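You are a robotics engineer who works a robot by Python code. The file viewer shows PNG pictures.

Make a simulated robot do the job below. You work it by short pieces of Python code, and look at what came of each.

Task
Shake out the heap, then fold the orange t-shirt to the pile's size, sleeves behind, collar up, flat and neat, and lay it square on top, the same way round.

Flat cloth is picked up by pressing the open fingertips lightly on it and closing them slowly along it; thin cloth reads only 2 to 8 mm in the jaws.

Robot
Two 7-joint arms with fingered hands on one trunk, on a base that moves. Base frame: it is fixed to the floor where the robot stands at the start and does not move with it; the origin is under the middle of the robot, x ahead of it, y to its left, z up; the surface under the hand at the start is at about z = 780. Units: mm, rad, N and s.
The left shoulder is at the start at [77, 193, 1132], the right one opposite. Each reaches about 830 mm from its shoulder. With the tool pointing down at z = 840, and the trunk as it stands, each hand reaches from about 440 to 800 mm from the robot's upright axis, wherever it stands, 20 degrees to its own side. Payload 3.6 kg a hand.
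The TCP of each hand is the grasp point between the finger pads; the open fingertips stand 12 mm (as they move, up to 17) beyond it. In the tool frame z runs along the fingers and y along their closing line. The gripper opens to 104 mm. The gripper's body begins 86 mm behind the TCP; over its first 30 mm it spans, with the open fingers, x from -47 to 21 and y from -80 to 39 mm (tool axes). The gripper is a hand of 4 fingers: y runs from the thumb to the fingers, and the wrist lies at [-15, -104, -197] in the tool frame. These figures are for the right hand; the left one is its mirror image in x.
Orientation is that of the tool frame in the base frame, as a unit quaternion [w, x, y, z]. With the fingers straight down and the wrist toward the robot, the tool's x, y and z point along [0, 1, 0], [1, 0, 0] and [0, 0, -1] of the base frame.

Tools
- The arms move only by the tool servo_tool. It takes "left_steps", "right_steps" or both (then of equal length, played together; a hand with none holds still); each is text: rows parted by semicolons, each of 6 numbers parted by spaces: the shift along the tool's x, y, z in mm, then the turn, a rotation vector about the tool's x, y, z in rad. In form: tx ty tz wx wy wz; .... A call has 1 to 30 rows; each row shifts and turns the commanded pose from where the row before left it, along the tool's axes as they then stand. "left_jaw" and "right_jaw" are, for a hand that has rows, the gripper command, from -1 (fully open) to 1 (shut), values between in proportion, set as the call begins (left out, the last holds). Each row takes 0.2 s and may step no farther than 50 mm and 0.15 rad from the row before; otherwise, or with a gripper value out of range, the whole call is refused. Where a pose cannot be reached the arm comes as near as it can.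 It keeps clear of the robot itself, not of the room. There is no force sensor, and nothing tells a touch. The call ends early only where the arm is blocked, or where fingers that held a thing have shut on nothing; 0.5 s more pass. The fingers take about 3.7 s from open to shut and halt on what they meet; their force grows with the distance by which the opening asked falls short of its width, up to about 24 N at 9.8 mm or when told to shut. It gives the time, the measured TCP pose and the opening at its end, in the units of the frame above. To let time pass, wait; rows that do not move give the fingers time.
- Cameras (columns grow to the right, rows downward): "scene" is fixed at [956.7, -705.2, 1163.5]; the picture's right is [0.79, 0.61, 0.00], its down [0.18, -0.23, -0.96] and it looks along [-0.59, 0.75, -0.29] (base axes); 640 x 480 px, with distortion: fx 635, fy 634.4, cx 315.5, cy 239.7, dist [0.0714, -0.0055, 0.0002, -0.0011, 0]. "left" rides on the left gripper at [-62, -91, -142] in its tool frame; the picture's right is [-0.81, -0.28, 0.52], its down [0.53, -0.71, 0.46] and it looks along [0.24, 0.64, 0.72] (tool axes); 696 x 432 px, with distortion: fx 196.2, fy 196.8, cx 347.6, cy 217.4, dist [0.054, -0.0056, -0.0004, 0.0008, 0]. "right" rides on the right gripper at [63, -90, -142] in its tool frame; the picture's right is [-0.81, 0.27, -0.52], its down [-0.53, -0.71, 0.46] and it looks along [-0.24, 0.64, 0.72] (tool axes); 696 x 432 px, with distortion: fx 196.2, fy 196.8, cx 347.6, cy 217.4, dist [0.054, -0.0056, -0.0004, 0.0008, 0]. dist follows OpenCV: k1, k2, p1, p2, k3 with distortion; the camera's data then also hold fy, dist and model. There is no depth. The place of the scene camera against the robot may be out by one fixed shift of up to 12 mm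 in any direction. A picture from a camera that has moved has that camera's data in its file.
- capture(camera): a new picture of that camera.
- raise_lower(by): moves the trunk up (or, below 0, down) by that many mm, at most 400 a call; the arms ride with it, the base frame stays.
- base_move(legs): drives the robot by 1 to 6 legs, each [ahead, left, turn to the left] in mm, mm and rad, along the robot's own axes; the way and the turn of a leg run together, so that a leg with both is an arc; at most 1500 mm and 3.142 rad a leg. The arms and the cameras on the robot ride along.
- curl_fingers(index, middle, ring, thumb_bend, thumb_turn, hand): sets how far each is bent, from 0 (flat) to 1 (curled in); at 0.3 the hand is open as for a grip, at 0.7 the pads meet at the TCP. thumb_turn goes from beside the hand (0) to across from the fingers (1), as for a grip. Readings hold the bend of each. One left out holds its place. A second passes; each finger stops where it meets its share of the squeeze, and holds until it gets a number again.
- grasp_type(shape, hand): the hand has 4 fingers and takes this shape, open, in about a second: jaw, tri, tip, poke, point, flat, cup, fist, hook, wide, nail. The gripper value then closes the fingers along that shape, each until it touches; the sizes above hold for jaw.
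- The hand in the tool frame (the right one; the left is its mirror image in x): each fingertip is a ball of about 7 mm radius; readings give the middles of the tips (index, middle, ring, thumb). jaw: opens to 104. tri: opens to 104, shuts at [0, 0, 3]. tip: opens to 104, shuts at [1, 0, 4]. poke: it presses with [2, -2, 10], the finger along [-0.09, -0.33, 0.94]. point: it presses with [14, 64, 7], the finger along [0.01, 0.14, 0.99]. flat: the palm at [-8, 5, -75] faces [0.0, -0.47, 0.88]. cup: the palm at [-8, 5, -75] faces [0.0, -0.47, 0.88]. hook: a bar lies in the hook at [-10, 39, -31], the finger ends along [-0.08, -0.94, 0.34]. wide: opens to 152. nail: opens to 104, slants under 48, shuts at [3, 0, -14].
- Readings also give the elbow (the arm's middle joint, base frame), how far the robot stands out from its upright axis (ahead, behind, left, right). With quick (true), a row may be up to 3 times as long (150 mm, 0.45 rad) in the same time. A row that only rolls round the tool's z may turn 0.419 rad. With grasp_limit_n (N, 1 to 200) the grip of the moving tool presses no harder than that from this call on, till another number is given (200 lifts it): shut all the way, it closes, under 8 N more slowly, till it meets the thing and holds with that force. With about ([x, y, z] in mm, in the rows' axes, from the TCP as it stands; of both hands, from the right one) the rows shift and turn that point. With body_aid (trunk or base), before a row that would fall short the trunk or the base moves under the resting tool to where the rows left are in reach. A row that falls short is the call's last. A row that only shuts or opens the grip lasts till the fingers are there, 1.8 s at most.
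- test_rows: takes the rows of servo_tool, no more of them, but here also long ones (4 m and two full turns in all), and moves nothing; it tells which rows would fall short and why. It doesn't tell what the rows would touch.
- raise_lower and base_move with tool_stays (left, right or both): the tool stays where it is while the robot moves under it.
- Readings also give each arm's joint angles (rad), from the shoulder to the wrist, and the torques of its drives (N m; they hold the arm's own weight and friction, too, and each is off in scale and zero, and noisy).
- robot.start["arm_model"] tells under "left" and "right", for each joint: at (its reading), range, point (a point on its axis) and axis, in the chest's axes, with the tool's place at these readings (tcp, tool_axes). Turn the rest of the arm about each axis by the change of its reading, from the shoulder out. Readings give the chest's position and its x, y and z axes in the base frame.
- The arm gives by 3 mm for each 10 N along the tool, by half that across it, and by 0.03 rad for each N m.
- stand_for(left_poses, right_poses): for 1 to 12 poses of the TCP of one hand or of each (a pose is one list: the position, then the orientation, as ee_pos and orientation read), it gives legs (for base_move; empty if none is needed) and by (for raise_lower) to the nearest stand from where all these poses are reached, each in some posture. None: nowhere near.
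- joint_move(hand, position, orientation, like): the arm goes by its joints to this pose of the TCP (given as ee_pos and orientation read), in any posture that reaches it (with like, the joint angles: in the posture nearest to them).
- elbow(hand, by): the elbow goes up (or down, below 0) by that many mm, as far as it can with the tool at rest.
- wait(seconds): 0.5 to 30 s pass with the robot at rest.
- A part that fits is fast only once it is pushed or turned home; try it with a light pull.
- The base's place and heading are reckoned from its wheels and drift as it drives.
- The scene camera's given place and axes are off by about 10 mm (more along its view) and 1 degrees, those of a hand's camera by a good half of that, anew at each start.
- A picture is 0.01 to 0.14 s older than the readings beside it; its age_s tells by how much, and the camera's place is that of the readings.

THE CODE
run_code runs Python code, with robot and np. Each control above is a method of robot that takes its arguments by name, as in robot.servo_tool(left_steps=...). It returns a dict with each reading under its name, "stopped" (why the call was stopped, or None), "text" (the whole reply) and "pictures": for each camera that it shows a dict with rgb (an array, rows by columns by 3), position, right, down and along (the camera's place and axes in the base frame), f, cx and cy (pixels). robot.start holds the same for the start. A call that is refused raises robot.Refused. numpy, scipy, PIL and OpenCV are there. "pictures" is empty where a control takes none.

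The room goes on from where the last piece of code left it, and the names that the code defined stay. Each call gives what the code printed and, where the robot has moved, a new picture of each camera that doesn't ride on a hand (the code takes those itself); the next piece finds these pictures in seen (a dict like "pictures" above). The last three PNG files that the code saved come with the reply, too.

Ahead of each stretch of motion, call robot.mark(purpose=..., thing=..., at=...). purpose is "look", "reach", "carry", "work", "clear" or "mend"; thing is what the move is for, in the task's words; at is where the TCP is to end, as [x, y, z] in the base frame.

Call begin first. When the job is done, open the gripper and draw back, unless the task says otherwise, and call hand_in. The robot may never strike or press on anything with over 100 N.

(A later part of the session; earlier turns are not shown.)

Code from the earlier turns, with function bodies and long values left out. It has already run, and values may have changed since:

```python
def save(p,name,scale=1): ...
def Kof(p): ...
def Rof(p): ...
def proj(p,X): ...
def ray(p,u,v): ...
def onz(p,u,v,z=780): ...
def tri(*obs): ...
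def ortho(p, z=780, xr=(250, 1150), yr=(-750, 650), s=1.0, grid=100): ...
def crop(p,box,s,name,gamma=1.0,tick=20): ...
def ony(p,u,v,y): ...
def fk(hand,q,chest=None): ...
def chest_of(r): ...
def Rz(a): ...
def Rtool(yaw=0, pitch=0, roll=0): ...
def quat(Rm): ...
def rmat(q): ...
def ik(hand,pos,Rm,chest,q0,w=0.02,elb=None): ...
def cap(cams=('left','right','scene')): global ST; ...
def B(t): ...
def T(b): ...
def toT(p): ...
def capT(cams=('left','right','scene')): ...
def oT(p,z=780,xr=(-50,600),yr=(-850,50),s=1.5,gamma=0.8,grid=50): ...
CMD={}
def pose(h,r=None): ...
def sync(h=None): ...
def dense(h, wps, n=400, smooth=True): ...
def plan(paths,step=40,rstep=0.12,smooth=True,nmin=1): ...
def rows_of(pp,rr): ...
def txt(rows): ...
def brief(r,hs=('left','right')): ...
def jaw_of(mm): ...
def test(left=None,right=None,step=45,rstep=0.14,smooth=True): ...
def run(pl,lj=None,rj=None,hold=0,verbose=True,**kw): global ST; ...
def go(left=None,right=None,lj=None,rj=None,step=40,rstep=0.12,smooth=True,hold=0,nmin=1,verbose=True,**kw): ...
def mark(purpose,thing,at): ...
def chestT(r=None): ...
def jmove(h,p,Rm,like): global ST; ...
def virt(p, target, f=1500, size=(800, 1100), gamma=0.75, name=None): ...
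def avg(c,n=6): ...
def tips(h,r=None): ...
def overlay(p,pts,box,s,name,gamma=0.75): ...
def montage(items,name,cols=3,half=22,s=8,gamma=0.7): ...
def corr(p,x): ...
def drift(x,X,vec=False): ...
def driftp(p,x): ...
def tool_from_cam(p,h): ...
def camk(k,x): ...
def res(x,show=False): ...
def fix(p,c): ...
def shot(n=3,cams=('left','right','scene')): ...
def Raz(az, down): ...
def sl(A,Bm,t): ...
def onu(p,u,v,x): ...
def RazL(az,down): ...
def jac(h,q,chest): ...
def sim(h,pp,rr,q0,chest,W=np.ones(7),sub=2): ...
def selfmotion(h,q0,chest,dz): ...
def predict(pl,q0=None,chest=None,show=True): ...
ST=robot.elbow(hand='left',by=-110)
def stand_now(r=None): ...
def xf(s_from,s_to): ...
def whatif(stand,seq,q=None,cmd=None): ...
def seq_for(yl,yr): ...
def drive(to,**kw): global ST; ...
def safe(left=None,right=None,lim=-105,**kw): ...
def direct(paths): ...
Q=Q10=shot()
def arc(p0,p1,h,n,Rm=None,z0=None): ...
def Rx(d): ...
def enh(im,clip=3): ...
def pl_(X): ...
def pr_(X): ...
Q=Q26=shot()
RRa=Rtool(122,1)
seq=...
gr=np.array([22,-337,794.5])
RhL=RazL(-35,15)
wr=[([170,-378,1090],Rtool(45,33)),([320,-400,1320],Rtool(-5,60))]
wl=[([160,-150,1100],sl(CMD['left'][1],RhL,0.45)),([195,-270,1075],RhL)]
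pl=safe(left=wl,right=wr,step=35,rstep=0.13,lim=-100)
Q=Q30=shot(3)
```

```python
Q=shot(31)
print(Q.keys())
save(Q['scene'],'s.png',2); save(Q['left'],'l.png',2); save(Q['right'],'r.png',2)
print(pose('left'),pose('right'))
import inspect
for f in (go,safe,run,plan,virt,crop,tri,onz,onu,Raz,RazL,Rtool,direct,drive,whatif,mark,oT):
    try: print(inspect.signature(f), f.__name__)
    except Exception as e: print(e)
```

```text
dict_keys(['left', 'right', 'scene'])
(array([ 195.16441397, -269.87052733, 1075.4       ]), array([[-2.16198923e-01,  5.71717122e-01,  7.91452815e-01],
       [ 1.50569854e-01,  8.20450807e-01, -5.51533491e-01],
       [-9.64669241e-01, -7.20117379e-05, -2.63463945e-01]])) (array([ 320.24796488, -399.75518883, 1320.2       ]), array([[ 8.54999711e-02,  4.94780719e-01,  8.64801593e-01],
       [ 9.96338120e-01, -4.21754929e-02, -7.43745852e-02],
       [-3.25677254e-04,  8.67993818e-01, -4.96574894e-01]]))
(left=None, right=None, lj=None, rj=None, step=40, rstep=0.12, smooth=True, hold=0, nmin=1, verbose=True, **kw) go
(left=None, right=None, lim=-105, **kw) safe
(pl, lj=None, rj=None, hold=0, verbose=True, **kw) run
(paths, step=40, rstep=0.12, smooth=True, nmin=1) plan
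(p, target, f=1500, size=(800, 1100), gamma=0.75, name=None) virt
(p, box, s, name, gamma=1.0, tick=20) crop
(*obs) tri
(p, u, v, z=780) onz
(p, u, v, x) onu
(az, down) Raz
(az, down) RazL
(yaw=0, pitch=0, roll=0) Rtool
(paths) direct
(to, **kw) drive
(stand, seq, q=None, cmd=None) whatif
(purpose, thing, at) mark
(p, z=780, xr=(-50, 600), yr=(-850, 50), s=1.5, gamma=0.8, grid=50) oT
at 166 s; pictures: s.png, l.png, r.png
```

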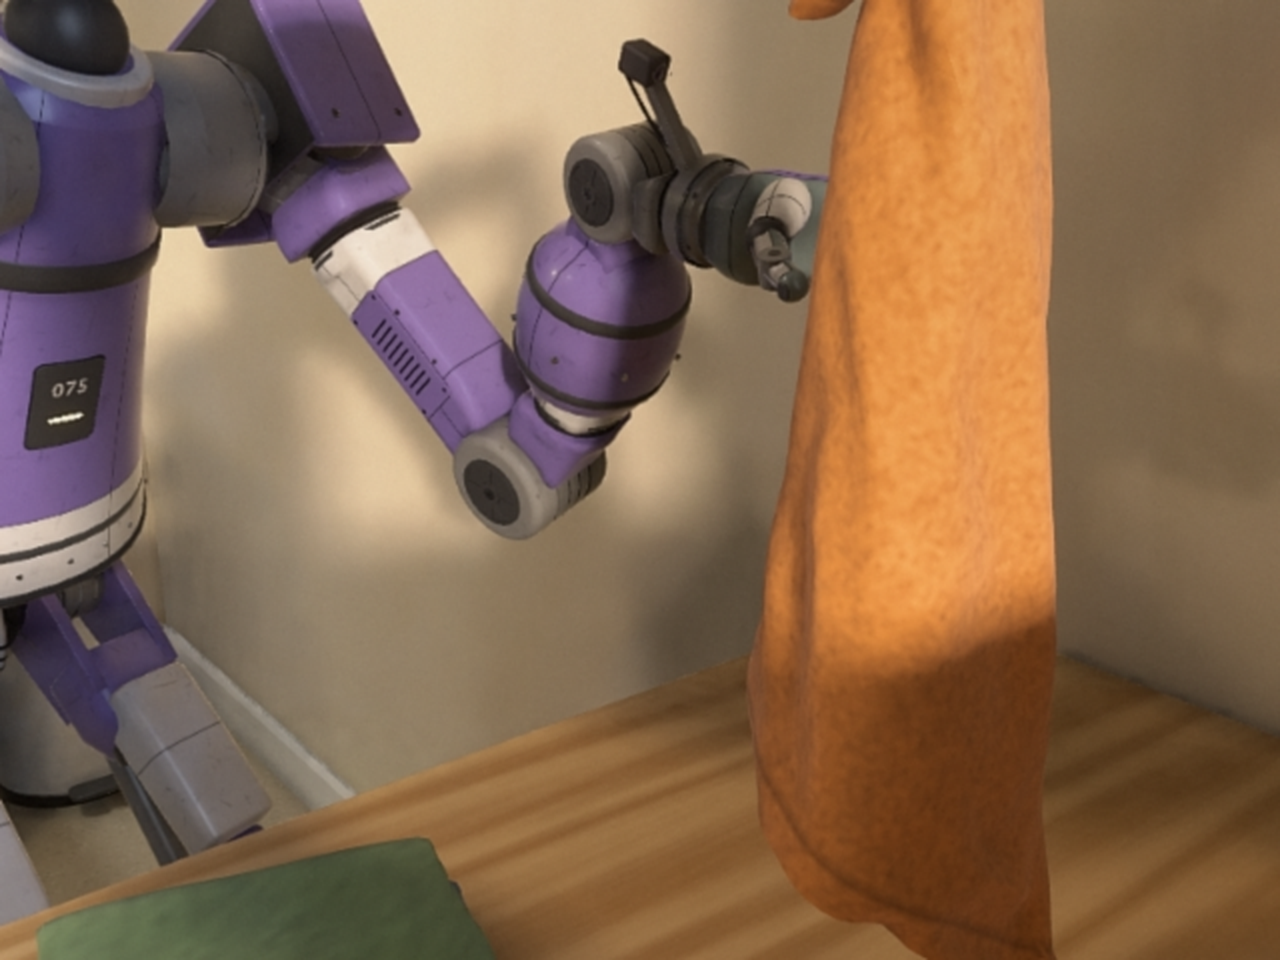

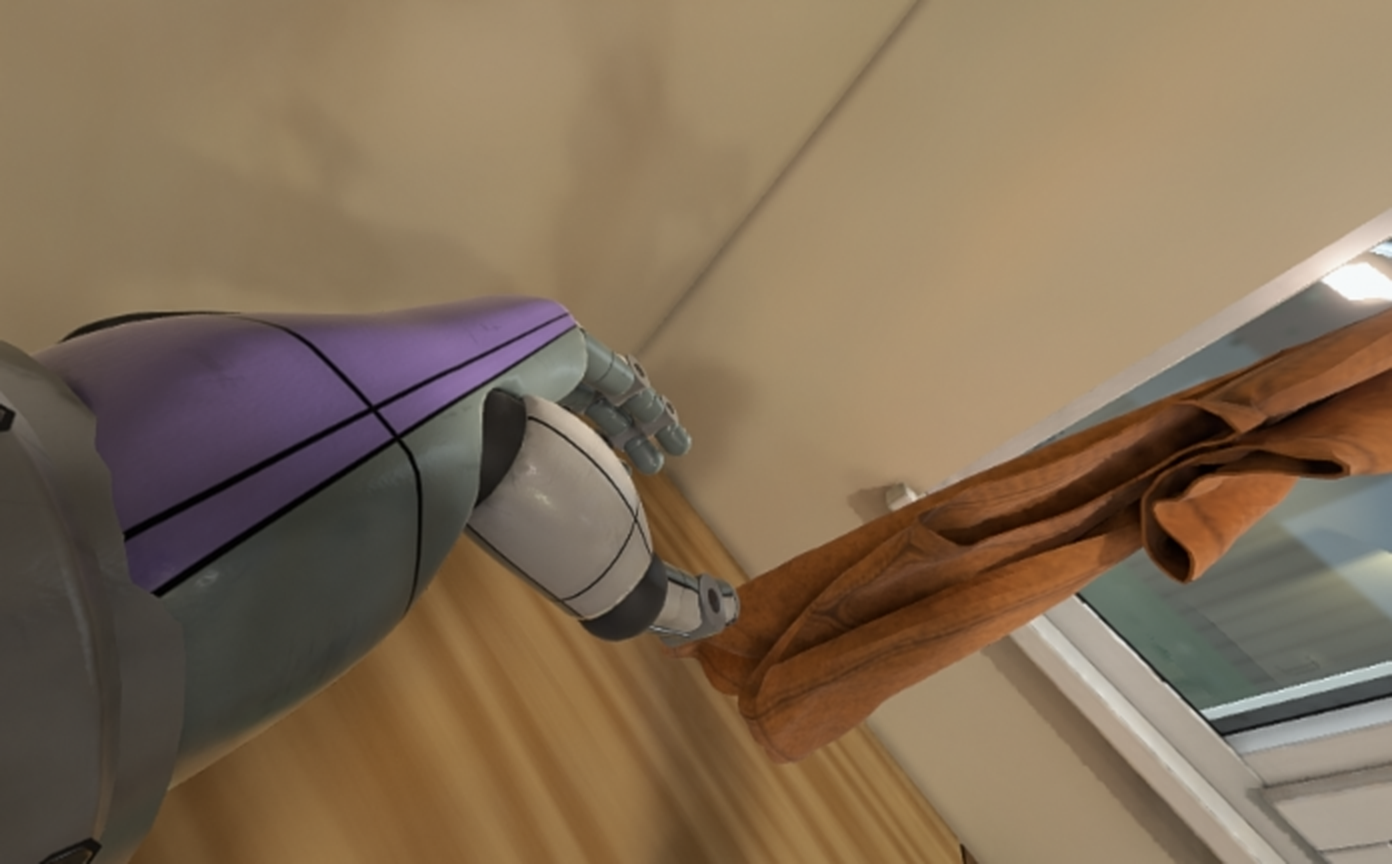

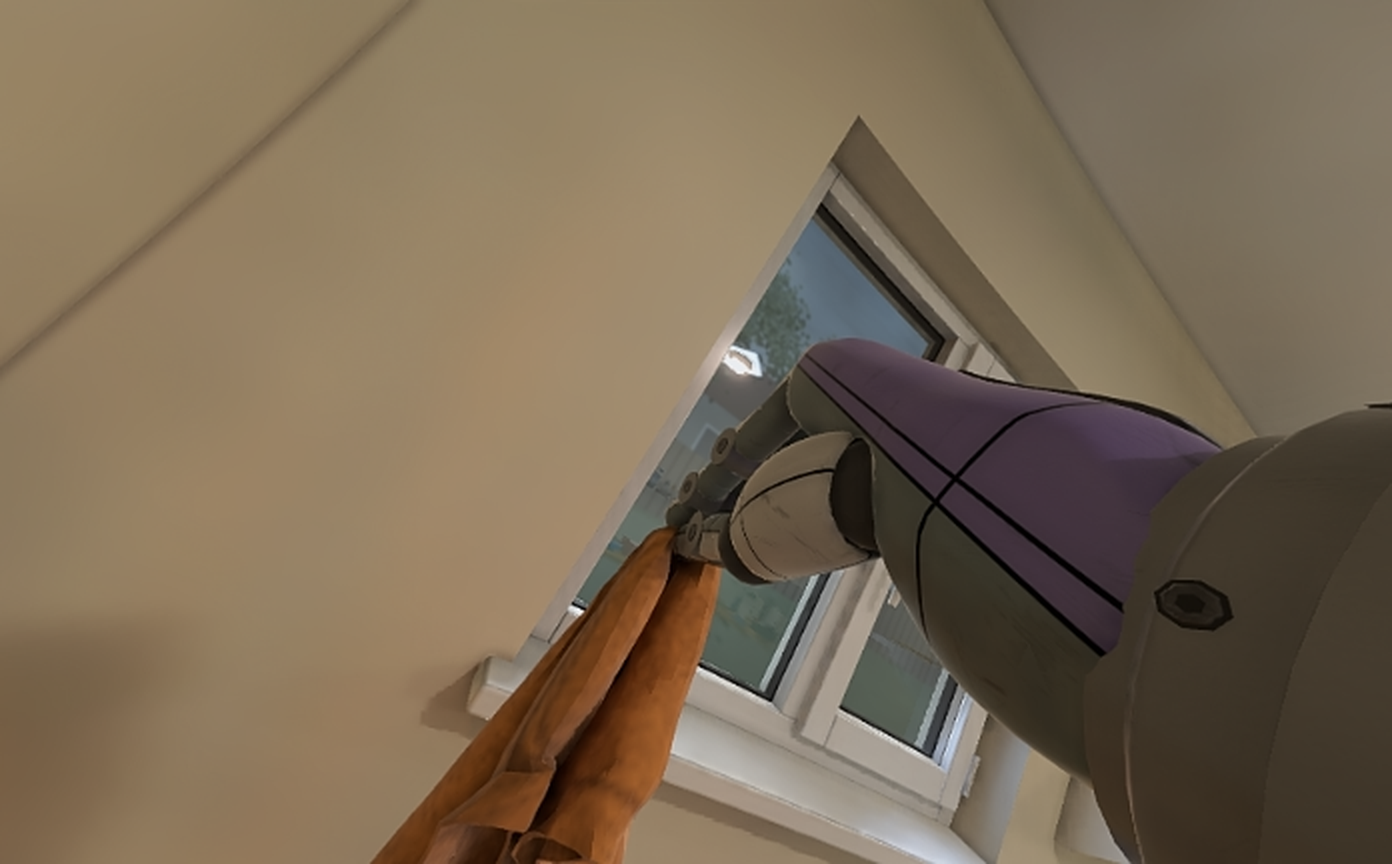

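```python
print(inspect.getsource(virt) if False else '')
V=virt(Q['left'],np.array([305,-385,1060.]),f=1100,size=(800,1300),name='vl.png',gamma=0.65)
V2=virt(Q['right'],np.array([305,-385,1130.]),f=1100,size=(800,1000),name='vr.png',gamma=0.65)
crop(Q['left'],(320,150,696,400),4,'cl.png',gamma=0.65)
print(type(V))
```

```text
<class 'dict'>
at 166 s; pictures: vl.png, vr.png, cl.png
```

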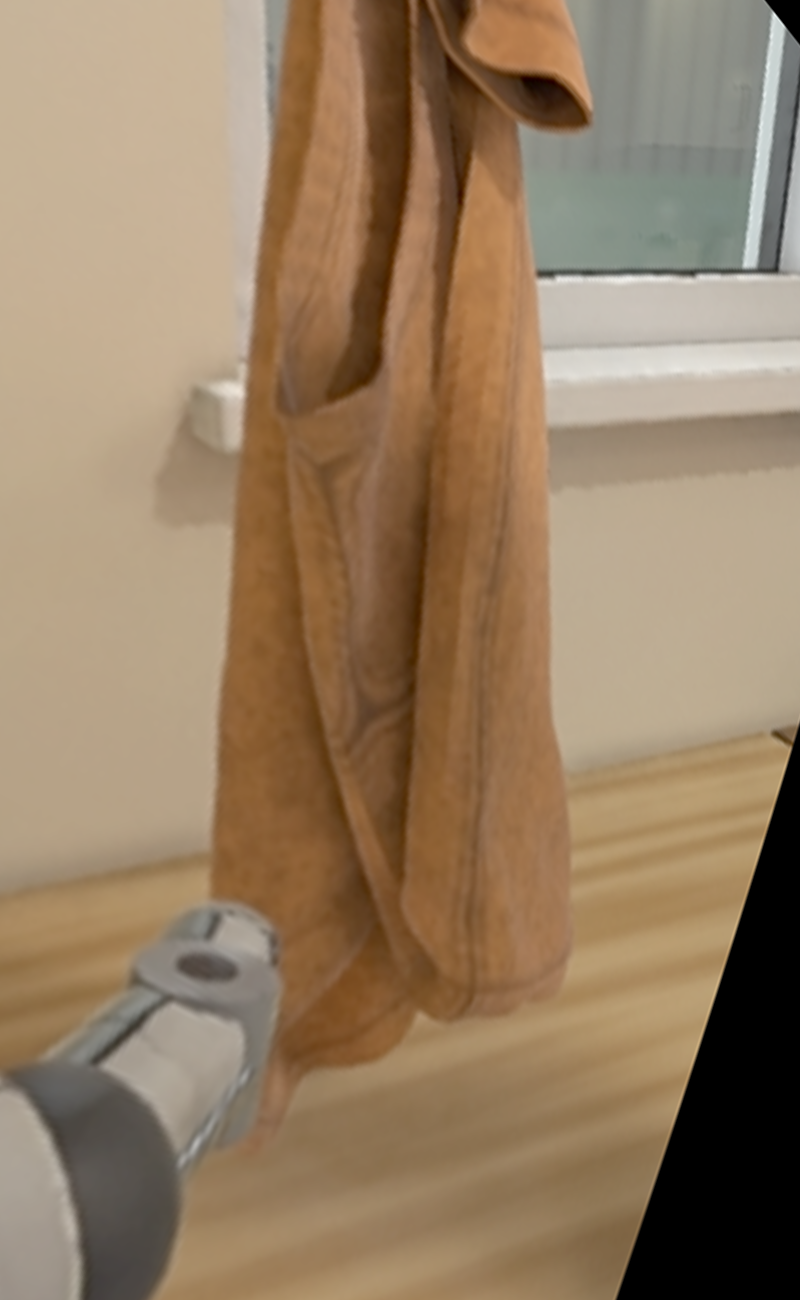

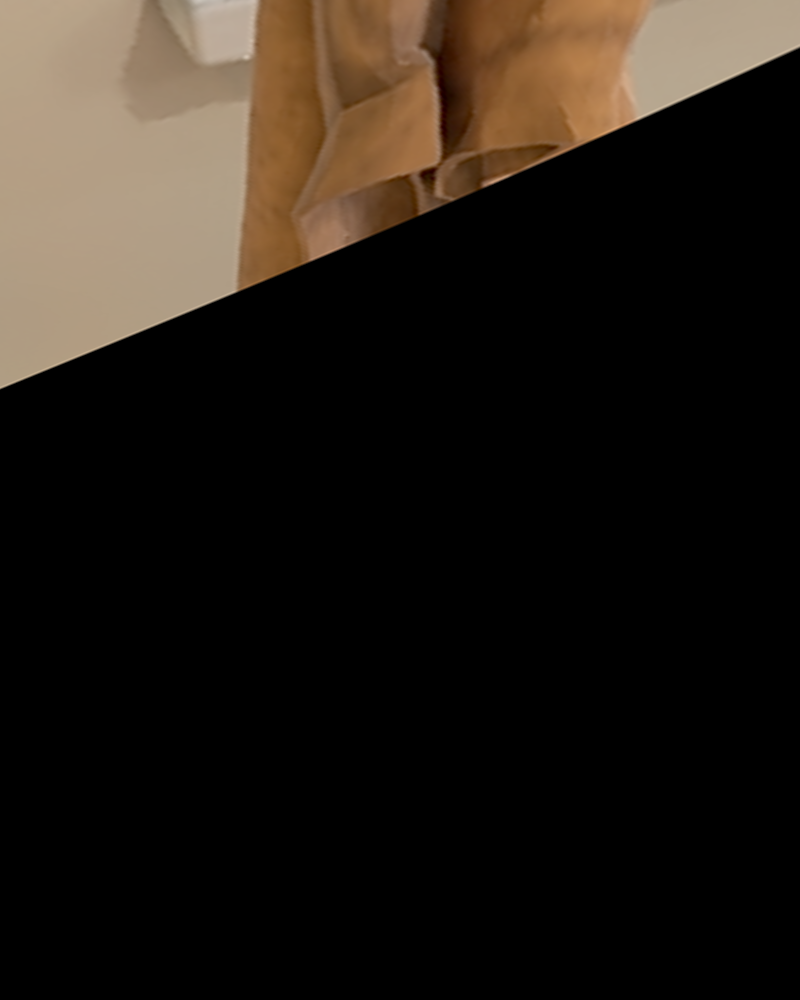

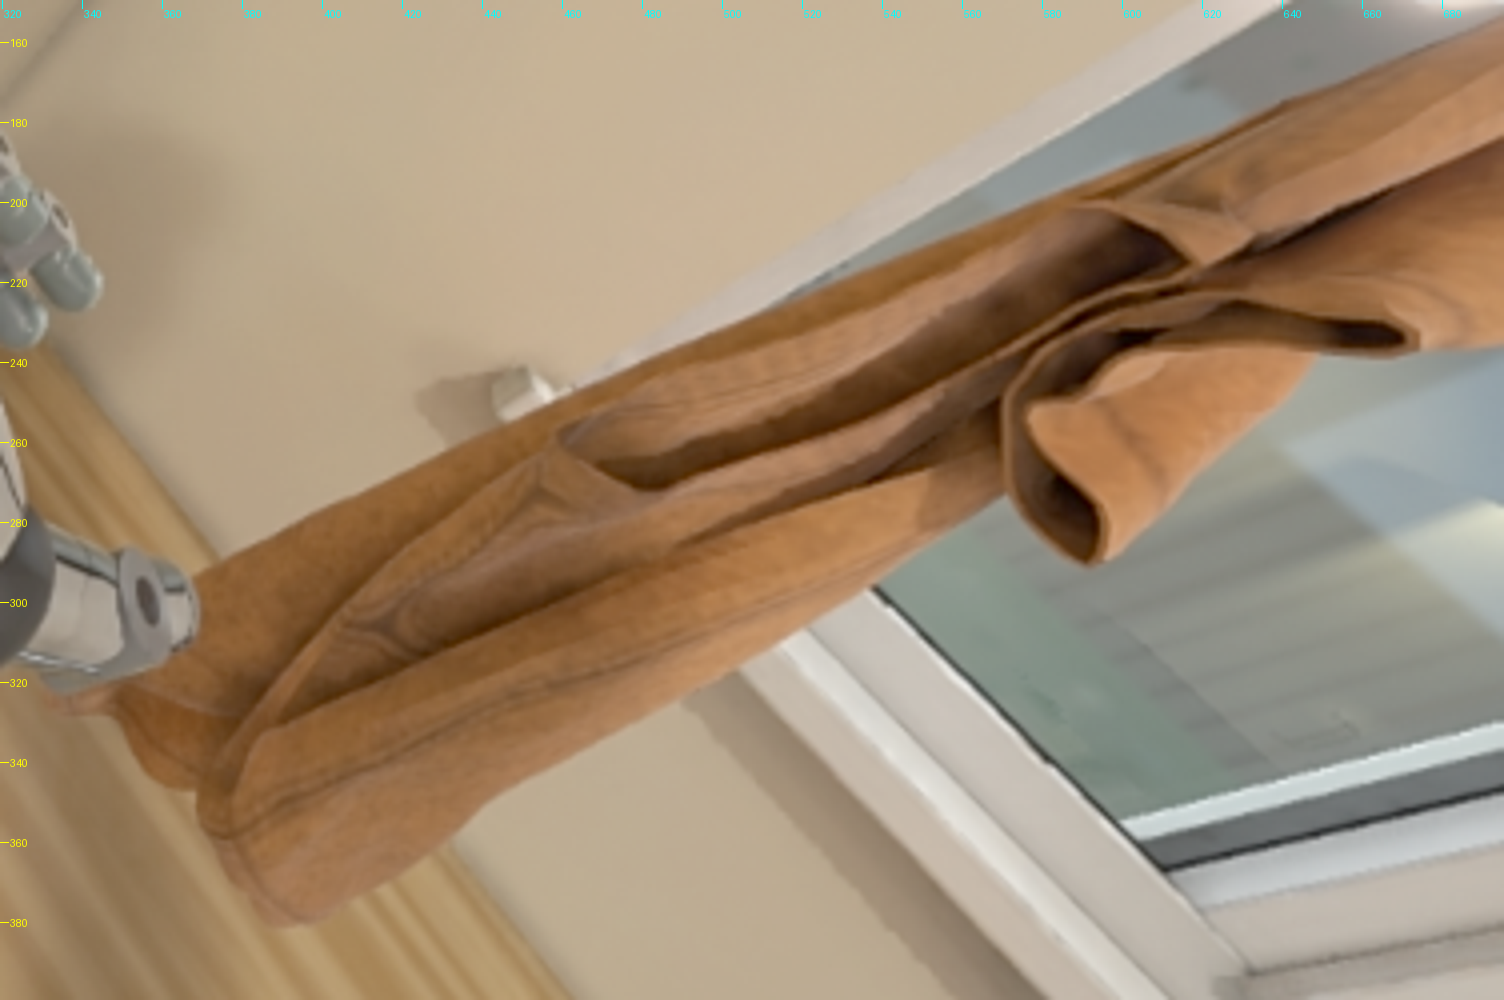

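```python
L=Q['left'];R_=Q['right']
print(L['position'] if 'position' in L else L.keys())
crop(R_,(180,340,340,432),8,'cr.png',gamma=0.65)
X=tri((L,588,201),(V2,297,215)); print('neck top',X)
X=tri((L,619,216),(V2,438,165)); print('collar corner',X)
X=tri((L,633,209),(V2,430,58)); print('collar corner2',X)
for nm,px in (('neckL',(459,258)),('junc',(405,306)),('cuff',(376,355))):
    for u in (260,280,300,320,340):
        print(nm,u,np.round(onu(L,*px,u)))
```

```text
[  58.70935412 -276.74078272 1164.31859618]
neck top (array([ 283.2, -360.4, 1227. ]), [0.0, 0.0])
collar corner (array([ 281.1, -379.6, 1230.9]), [0.6, 0.6])
collar corner2 (array([ 289.5, -382.7, 1241.3]), [0.0, 0.0])
neckL 260 [ 260. -340. 1131.]
neckL 280 [ 280. -347. 1128.]
neckL 300 [ 300. -353. 1125.]
neckL 320 [ 320. -359. 1122.]
neckL 340 [ 340. -366. 1118.]
junc 260 [ 260. -352. 1056.]
junc 280 [ 280. -360. 1046.]
junc 300 [ 300. -367. 1035.]
junc 320 [ 320. -375. 1024.]
junc 340 [ 340. -382. 1013.]
cuff 260 [ 260. -381.  985.]
cuff 280 [ 280. -391.  967.]
cuff 300 [ 300. -402.  949.]
cuff 320 [ 320. -412.  931.]
cuff 340 [ 340. -422.  914.]
at 166 s; pictures: cr.png
```

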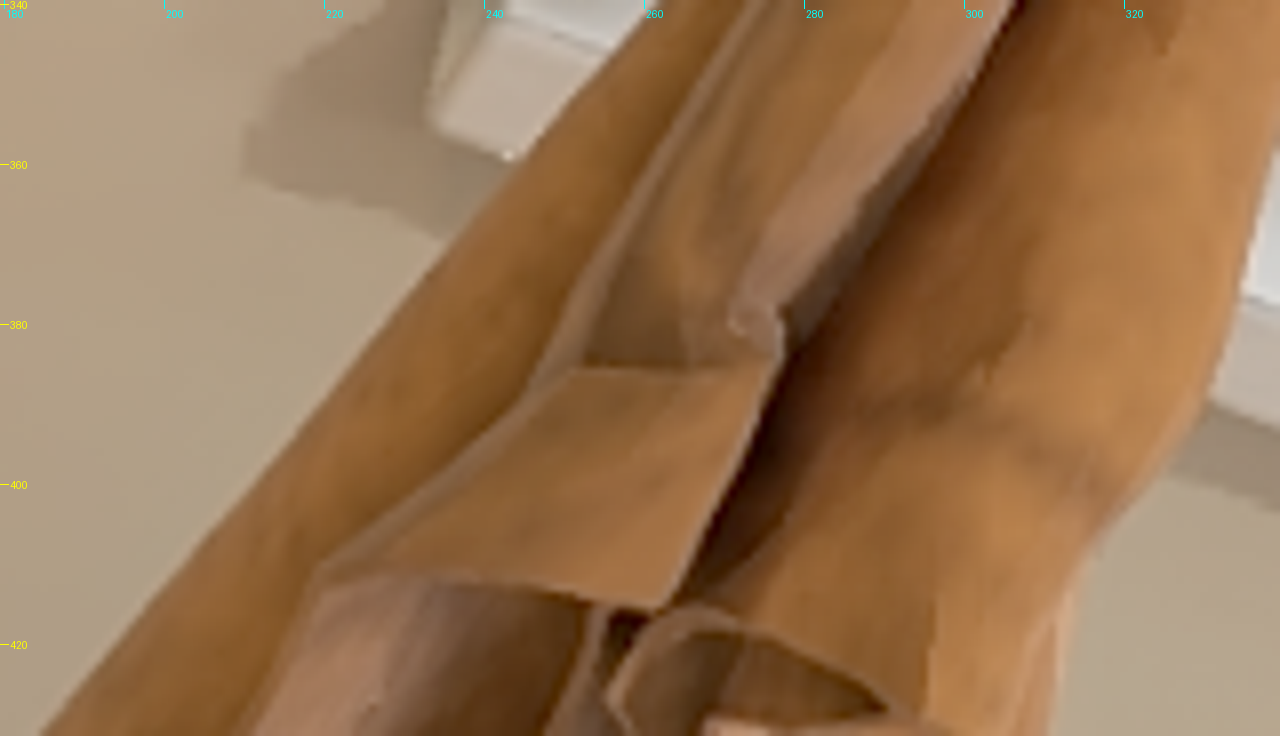

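```python
Q31=Q
mark('reach','left shoulder of the orange t-shirt',np.array([300,-371,1040.]))
pl=safe(left=[(np.array([236,-326,1058.]),RazL(-35,15))],step=25)
r=run(pl,lj=44)
Q=shot(32)
V=virt(Q['left'],np.array([295,-372,1050.]),f=900,size=(800,1200),name='vl.png',gamma=0.65)
crop(Q['left'],(300,180,600,420),5,'cl.png',gamma=0.65)
```

```text
left rows 3 elbow v max -229.0 z min 882.0 end [-177. -257.  884.] wrist v max -263.0 err 0.0 q [ 1.1   0.06 -0.34  1.99  0.03 -1.15  1.62]
left T [ 236.8 -326.3 1058.2] err [ 0.8 -0.3  0.2] 0.004 open 40.3 elbow [-176. -212.  900.] q [ 1.18  0.21 -0.47  1.98  0.05 -1.15  1.82]
t 166.6 stopped None trunk [-365.0, 171.0]
at 168 s; pictures: scene, vl.png, cl.png
```

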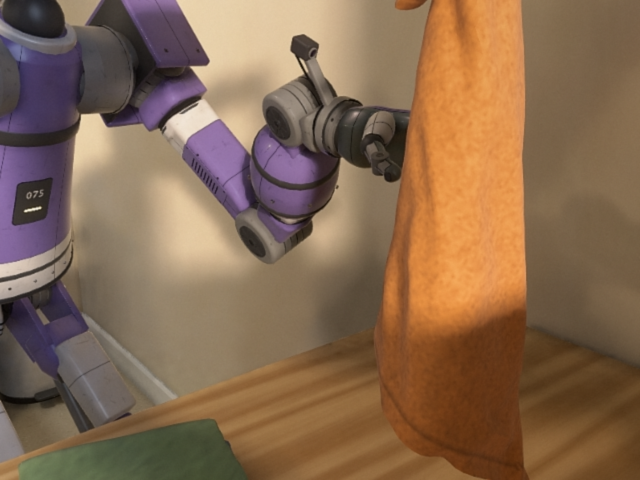

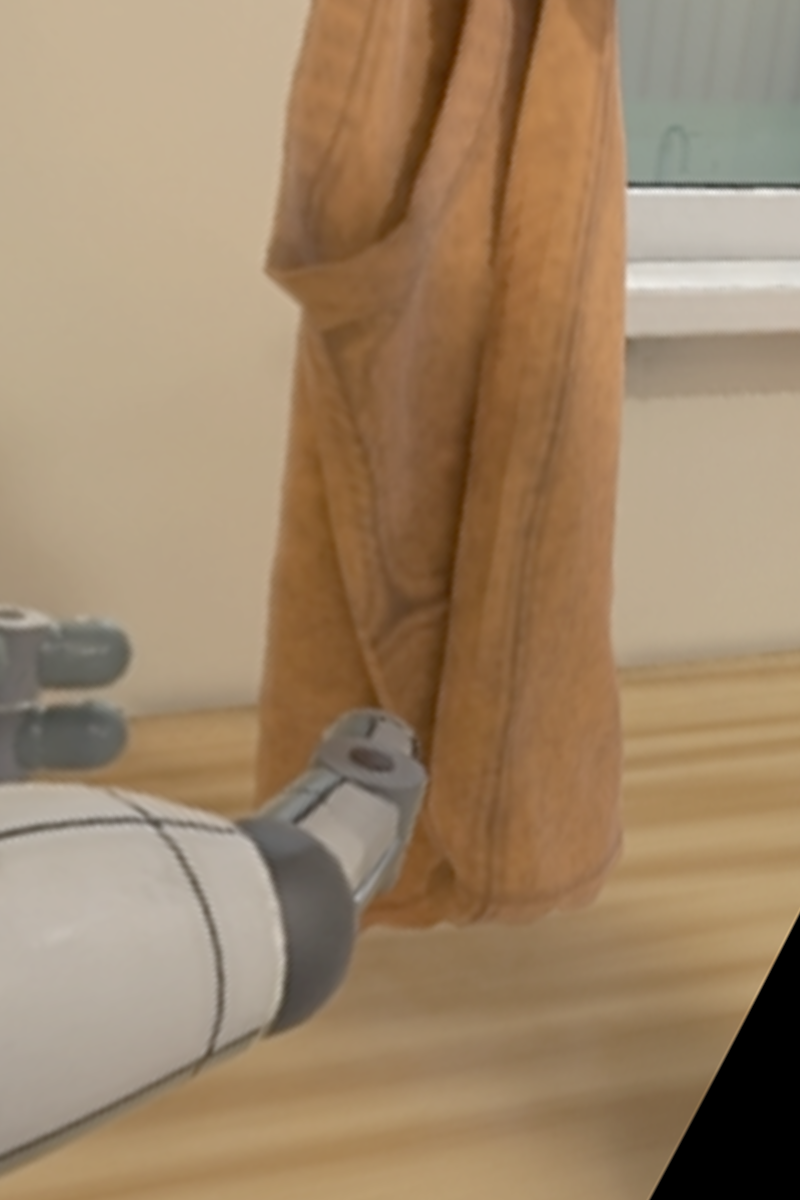

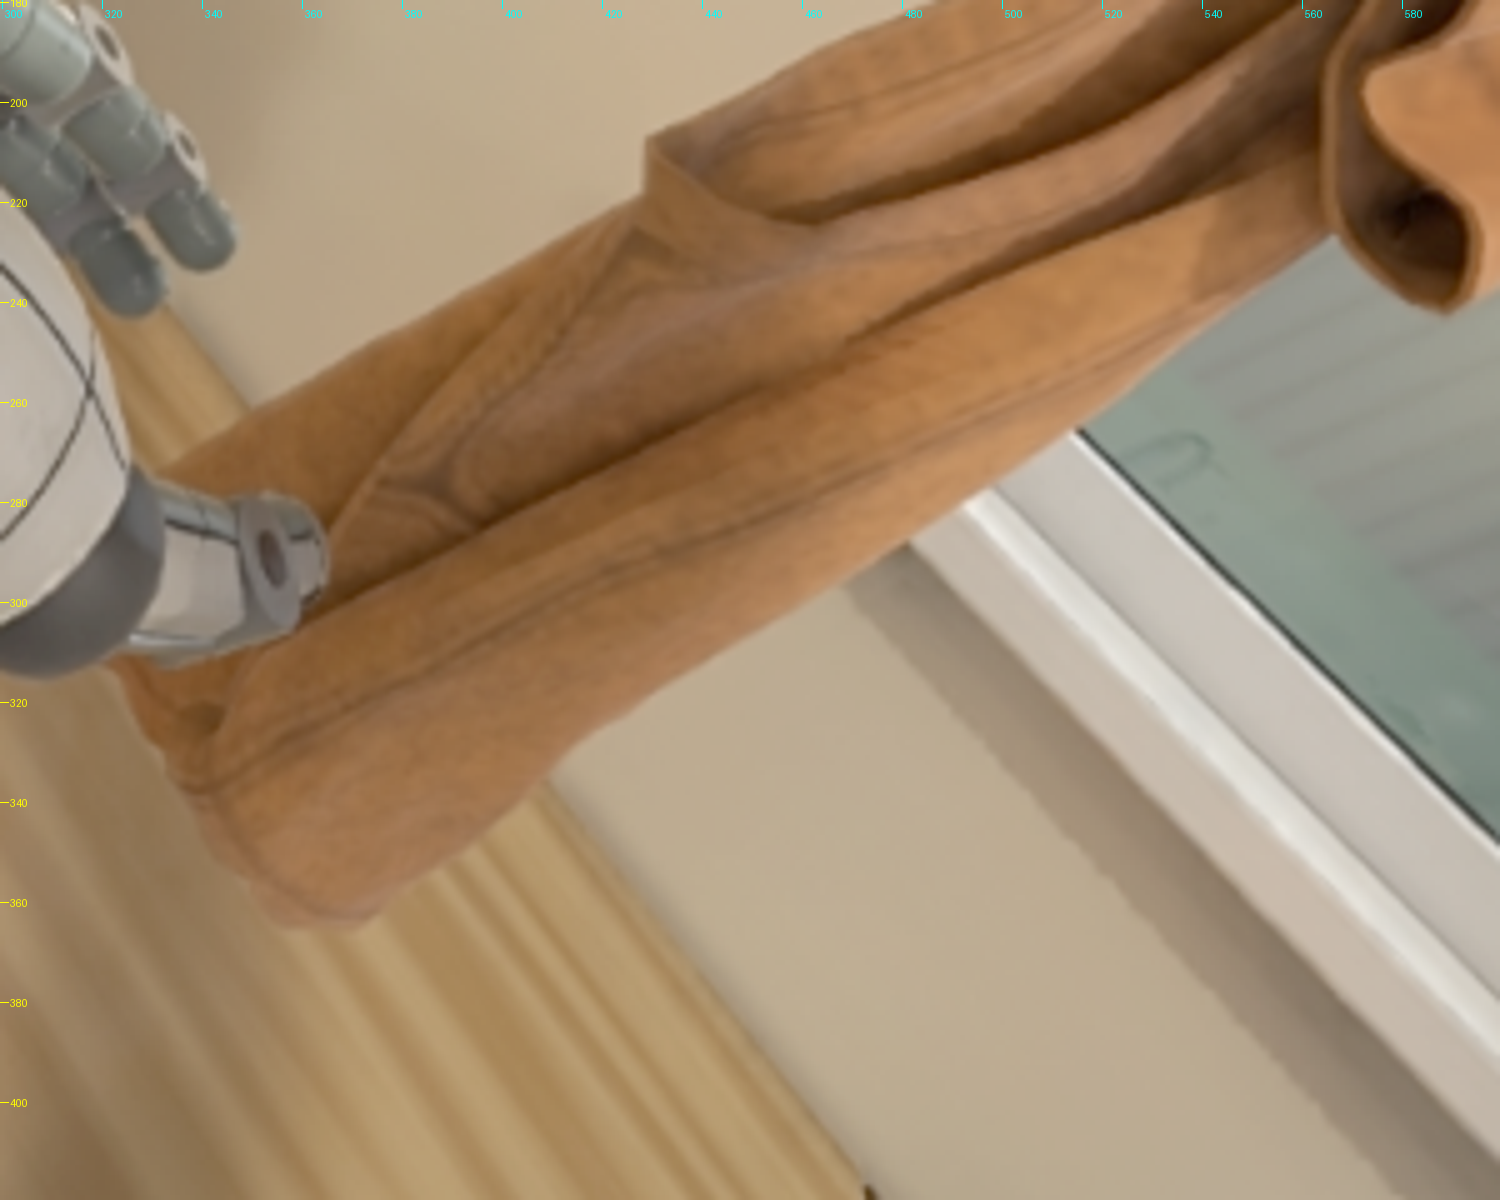

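```python
Q32=Q; L1=Q31['left'];L2=Q32['left']
for nm,a,b in (('neckL',(458,257),(429,207)),('neckL base',(455,268),(427,225)),('Y',(416,307),(386,277)),('edge at Y',(404,304),(374,275)),('hem seam',(377,357.5),(339,337)),('cuffR',(592,290),(588,242))):
    print(nm,tri((L1,*a),(L2,*b)))
# dense flow-based depth
import cv2
tg=np.array([300,-378,1040.])
A=virt(L1,tg,f=900,size=(600,900),gamma=0.65); Bv=virt(L2,tg,f=900,size=(600,900),gamma=0.65)
print(A.keys())
from PIL import Image
im=np.hstack([enh(A['rgb'],3),enh(Bv['rgb'],3)])
Image.fromarray(im).save('ab.png')
```

```text
neckL (array([ 270.6, -342.5, 1129.7]), [0.0, 0.0])
neckL base (array([ 284.7, -354.3, 1117.1]), [0.4, 0.4])
Y (array([ 291.4, -371.3, 1049.6]), [0.5, 0.5])
edge at Y (array([ 296.3, -363.3, 1037.2]), [0.4, 0.4])
hem seam (array([ 257. , -383.3,  984.8]), [1.4, 1.4])
cuffR (array([ 305.9, -434. , 1187.1]), [0.3, 0.3])
dict_keys(['position', 'right', 'down', 'along', 'f', 'fy', 'cx', 'cy', 'dist', 'rgb'])
at 168 s; pictures: ab.png
```

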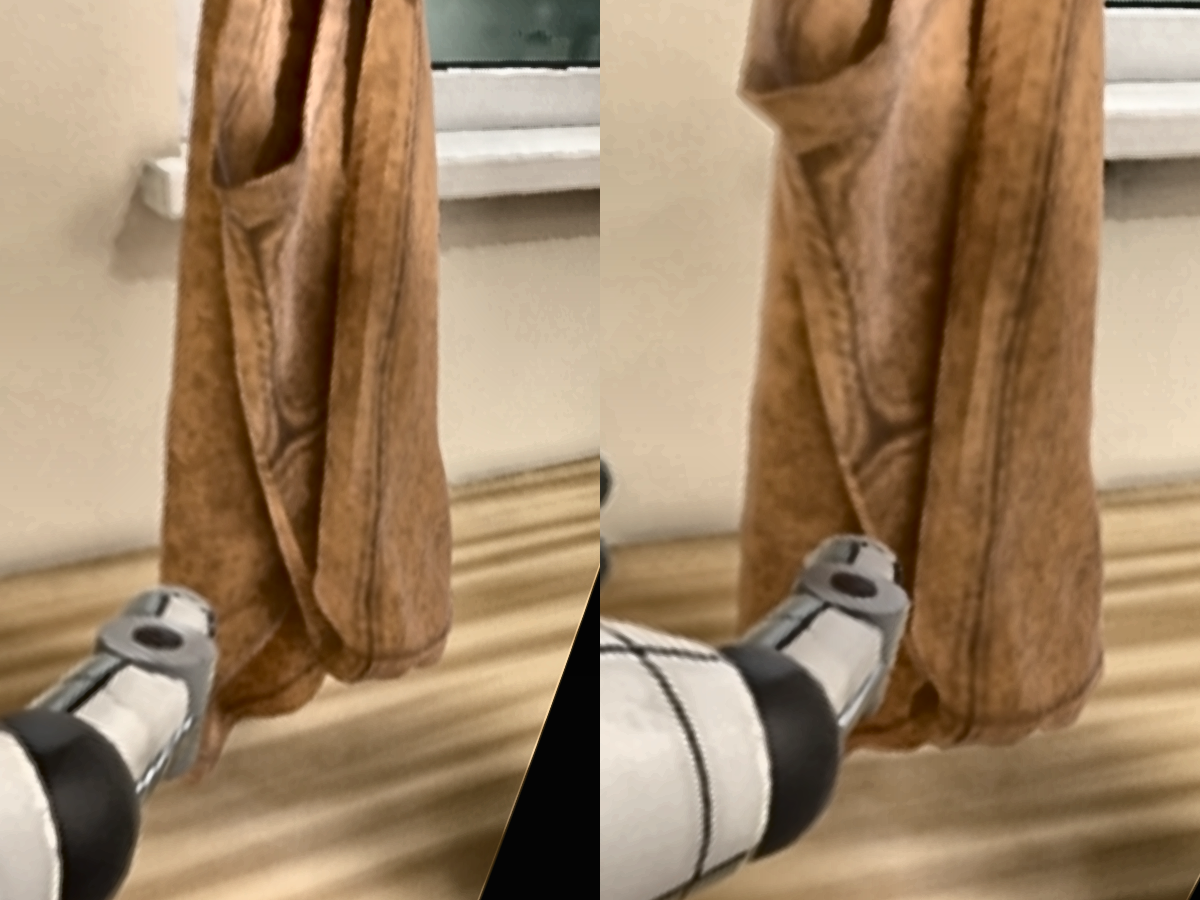

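```python
S=Q32['scene']
rgb=S['rgb'].astype(float)
for row in (150,200,250,280,310,340,370,400):
    line=rgb[row]
    m=(line[:,0]>1.45*line[:,1])&(line[:,0]>2.2*line[:,2])
    idx=[i for i in range(360,450) if m[i:i+6].all()]
    if not idx: continue
    c=idx[0]
    print(row,c,[np.round(onu(S,c,row,u)).tolist() for u in (250,275,300)])
print('pos',S['position'])
for nm,a,b in (('Y',(285,437),(877-600,432)),('collar Y',(253,235),(812-600,160)),('hem',(366,668),(970-600,722)),('hem right',(446,632),(1101-600,665)),('edge',(270,470),(855-600,478))):
    print(nm,tri((A,*a),(Bv,*b)))
for px in ((1010-600,330),(995-600,470),(980-600,620),(935-600,430)):
    print(px,[np.round(onu(Bv,*px,u)).tolist() for u in (250,275,300)])
```

```text
150 404 [[250.0, -371.0, 1083.0], [275.0, -397.0, 1089.0], [300.0, -424.0, 1094.0]]
200 398 [[250.0, -376.0, 1042.0], [275.0, -402.0, 1051.0], [300.0, -428.0, 1059.0]]
250 389 [[250.0, -384.0, 1000.0], [275.0, -409.0, 1012.0], [300.0, -435.0, 1023.0]]
280 384 [[250.0, -389.0, 975.0], [275.0, -414.0, 988.0], [300.0, -439.0, 1001.0]]
310 380 [[250.0, -393.0, 948.0], [275.0, -417.0, 963.0], [300.0, -442.0, 978.0]]
340 371 [[250.0, -402.0, 923.0], [275.0, -426.0, 940.0], [300.0, -450.0, 957.0]]
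370 377 [[250.0, -394.0, 892.0], [275.0, -419.0, 911.0], [300.0, -443.0, 930.0]]
400 381 [[250.0, -388.0, 860.0], [275.0, -413.0, 881.0], [300.0, -438.0, 902.0]]
pos [ 608.8537927  -748.00950983 1163.61147632]
Y (array([ 296.3, -371.3, 1047.5]), [0.2, 0.2])
collar Y (array([ 276.9, -355.4, 1116. ]), [0.8, 0.8])
hem (array([ 276.9, -392.7,  965. ]), [0.1, 0.1])
hem right (array([ 341.4, -466.5,  915.2]), [1.2, 1.2])
edge (array([ 291.4, -364.5, 1038.8]), [0.6, 0.6])
(410, 330) [[250.0, -388.0, 1089.0], [275.0, -397.0, 1080.0], [300.0, -406.0, 1070.0]]
(395, 470) [[250.0, -386.0, 1060.0], [275.0, -395.0, 1045.0], [300.0, -404.0, 1031.0]]
(380, 620) [[250.0, -385.0, 1023.0], [275.0, -393.0, 1002.0], [300.0, -402.0, 981.0]]
(335, 430) [[250.0, -374.0, 1070.0], [275.0, -380.0, 1058.0], [300.0, -387.0, 1045.0]]
at 168 s; pictures: none, as the robot has not moved
```

```python
print('back fold',tri((A,170,450),(Bv,752-600,440)))
Rg=RazL(-48,12); zt=Rg[:,2]
Pg=np.array([301,-373.5,1043.])
path=[(Pg-42*zt+np.array([3,6,0]),Rg),(Pg,Rg)]
print(np.round(path[0][0]))
for s in (-1,1): print('tip',np.round(Pg+s*22*Rg[:,1]+3*zt))
pl=safe(left=path,step=16)
```

```text
back fold (array([ 325.2, -341.7, 1035.1]), [0.5, 0.5])
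[ 277. -337. 1052.]
tip [ 287. -390. 1042.]
tip [ 319. -361. 1042.]
left rows 6 elbow v max -189.0 z min 906.0 end [-146. -220.  924.] wrist v max -262.0 err 0.0 q [ 1.29  0.16 -0.53  1.63  0.3  -0.8   1.67]
at 168 s; pictures: scene
```

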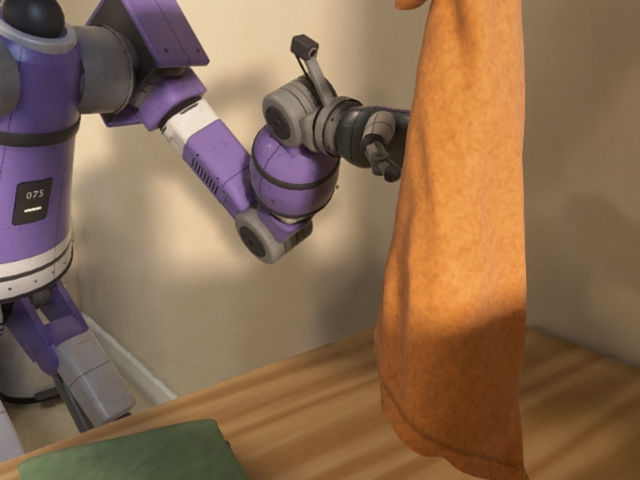

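```python
r=run(pl,lj=30)
Q=shot(33)
crop(Q['left'],(270,160,470,340),6,'cl.png',gamma=0.65)
V=virt(Q['left'],np.array([295,-372,1050.]),f=700,size=(800,1000),name='vl.png',gamma=0.65)
print(tips('left'))
```

```text
left T [ 301.2 -373.8 1043.6] err [ 0.2 -0.3  0.6] 0.005 open 28.1 elbow [-145. -210.  931.] q [ 1.32  0.2  -0.58  1.63  0.3  -0.79  1.74]
t 169.2 stopped None trunk [-365.0, 171.0]
[[ 320.65909263 -363.26520556 1047.83297639]
 [ 318.35768935 -359.90584233 1031.41231192]
 [ 314.00156322 -353.96999658 1016.82190752]
 [ 286.01746561 -391.03183524 1042.714192  ]]
at 172 s; pictures: scene, cl.png, vl.png
```

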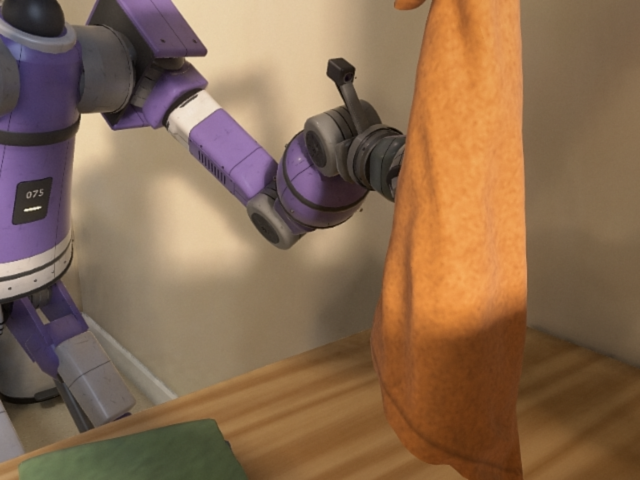

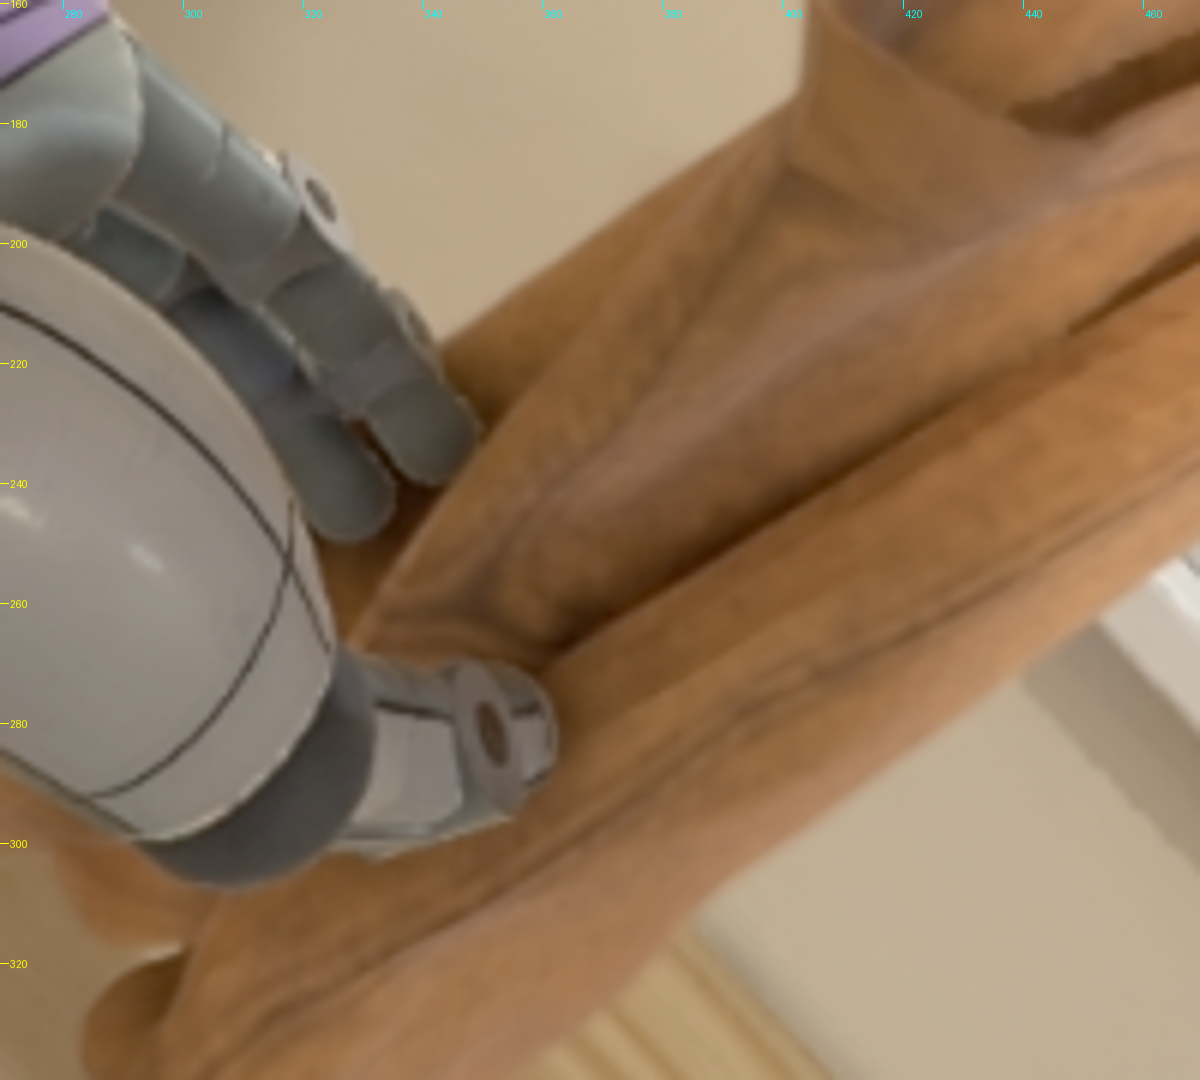

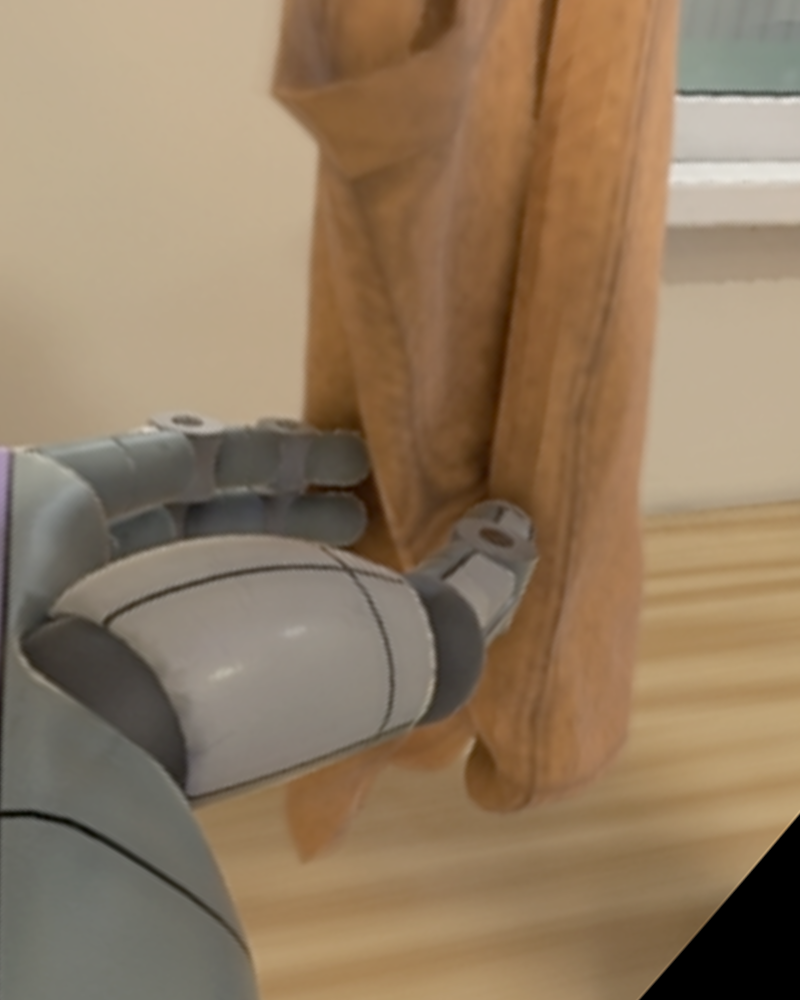

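```python
Q33=Q;L3=Q['left']
p,Rm=pose('left')
print('tcp px',proj(L3,p+3*Rm[:,2]))
for nm,a,b in (('neckL',(429,207),(404,160)),('Y',(386,277),(351,258)),('edge at Y',(374,275),(332,260)),('collarY',(428,228),(400,190))):
    X,e=tri((L2,*a),(L3,*b)); print(nm,X,e,np.round(Rm.T@(X-p),1))
for X in ([296.3,-371.3,1047.5],[291.4,-364.5,1038.8],[270.6,-342.5,1129.7]): print(proj(L3,np.array(X)))
```

```text
tcp px [342.62299904 255.99632576]
neckL [ 315.1 -348.9 1125.8] [3.9, 3.9] [-78.5  26.8 -26.2]
Y [ 264.7 -369.  1065.9] [4.3, 4.3] [-15.8 -23.9 -32.1]
edge at Y [ 281.  -364.9 1046.6] [4.0, 4.0] [  1.3  -9.  -20.4]
collarY [ 298.8 -361.7 1112.8] [3.1, 3.1] [-65.5   6.1 -24.9]
[340.11288742 252.73469876]
[324.76963484 255.66743598]
[397.96654643 142.46845707]
at 172 s; pictures: none, as the robot has not moved
```

```python
Q=shot(34);L3=Q['left']
crop(Q['left'],(300,140,440,300),7,'cl.png',gamma=0.65)
print(L3['position'])
for nm,b,z in (('Y',(351,258),1047.5),('edge',(332,260),1038.8)):
    X=onz(L3,*b,z); print(nm,np.round(X),np.round(Rm.T@(X-p),1))
```

```text
[ 163.72255544 -346.40219025 1126.67836721]
Y [ 303. -382. 1048.] [-5.3 -3.9  5.9]
edge [ 294. -371. 1039.] [ 6.1 -3.3 -5.3]
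at 172 s; pictures: cl.png
```

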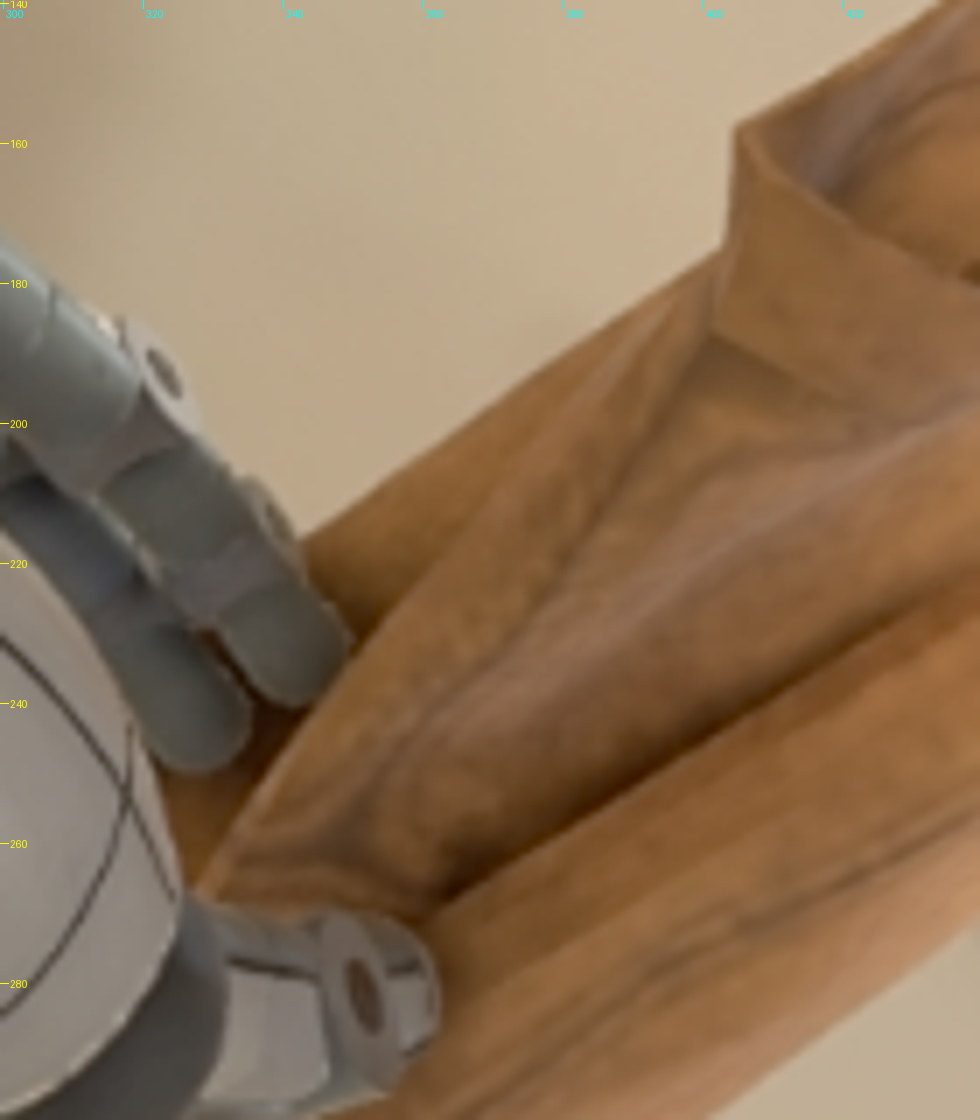

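```python
r=go(left=[(Pg+6*zt+2*Rg[:,1],Rg)],lj=0,nmin=2,hold=4)
Q=shot(35)
crop(Q['left'],(280,140,460,320),6,'cl.png',gamma=0.65)
```

```text
left T [ 306.4 -376.  1042.1] err [-0.   0.5  0.3] 0.005 open 0.0 elbow [-141. -201.  940.] q [ 1.36  0.22 -0.64  1.6   0.29 -0.77  1.81]
t 173.4 stopped None trunk [-365.0, 171.0]
at 174 s; pictures: scene, cl.png
```

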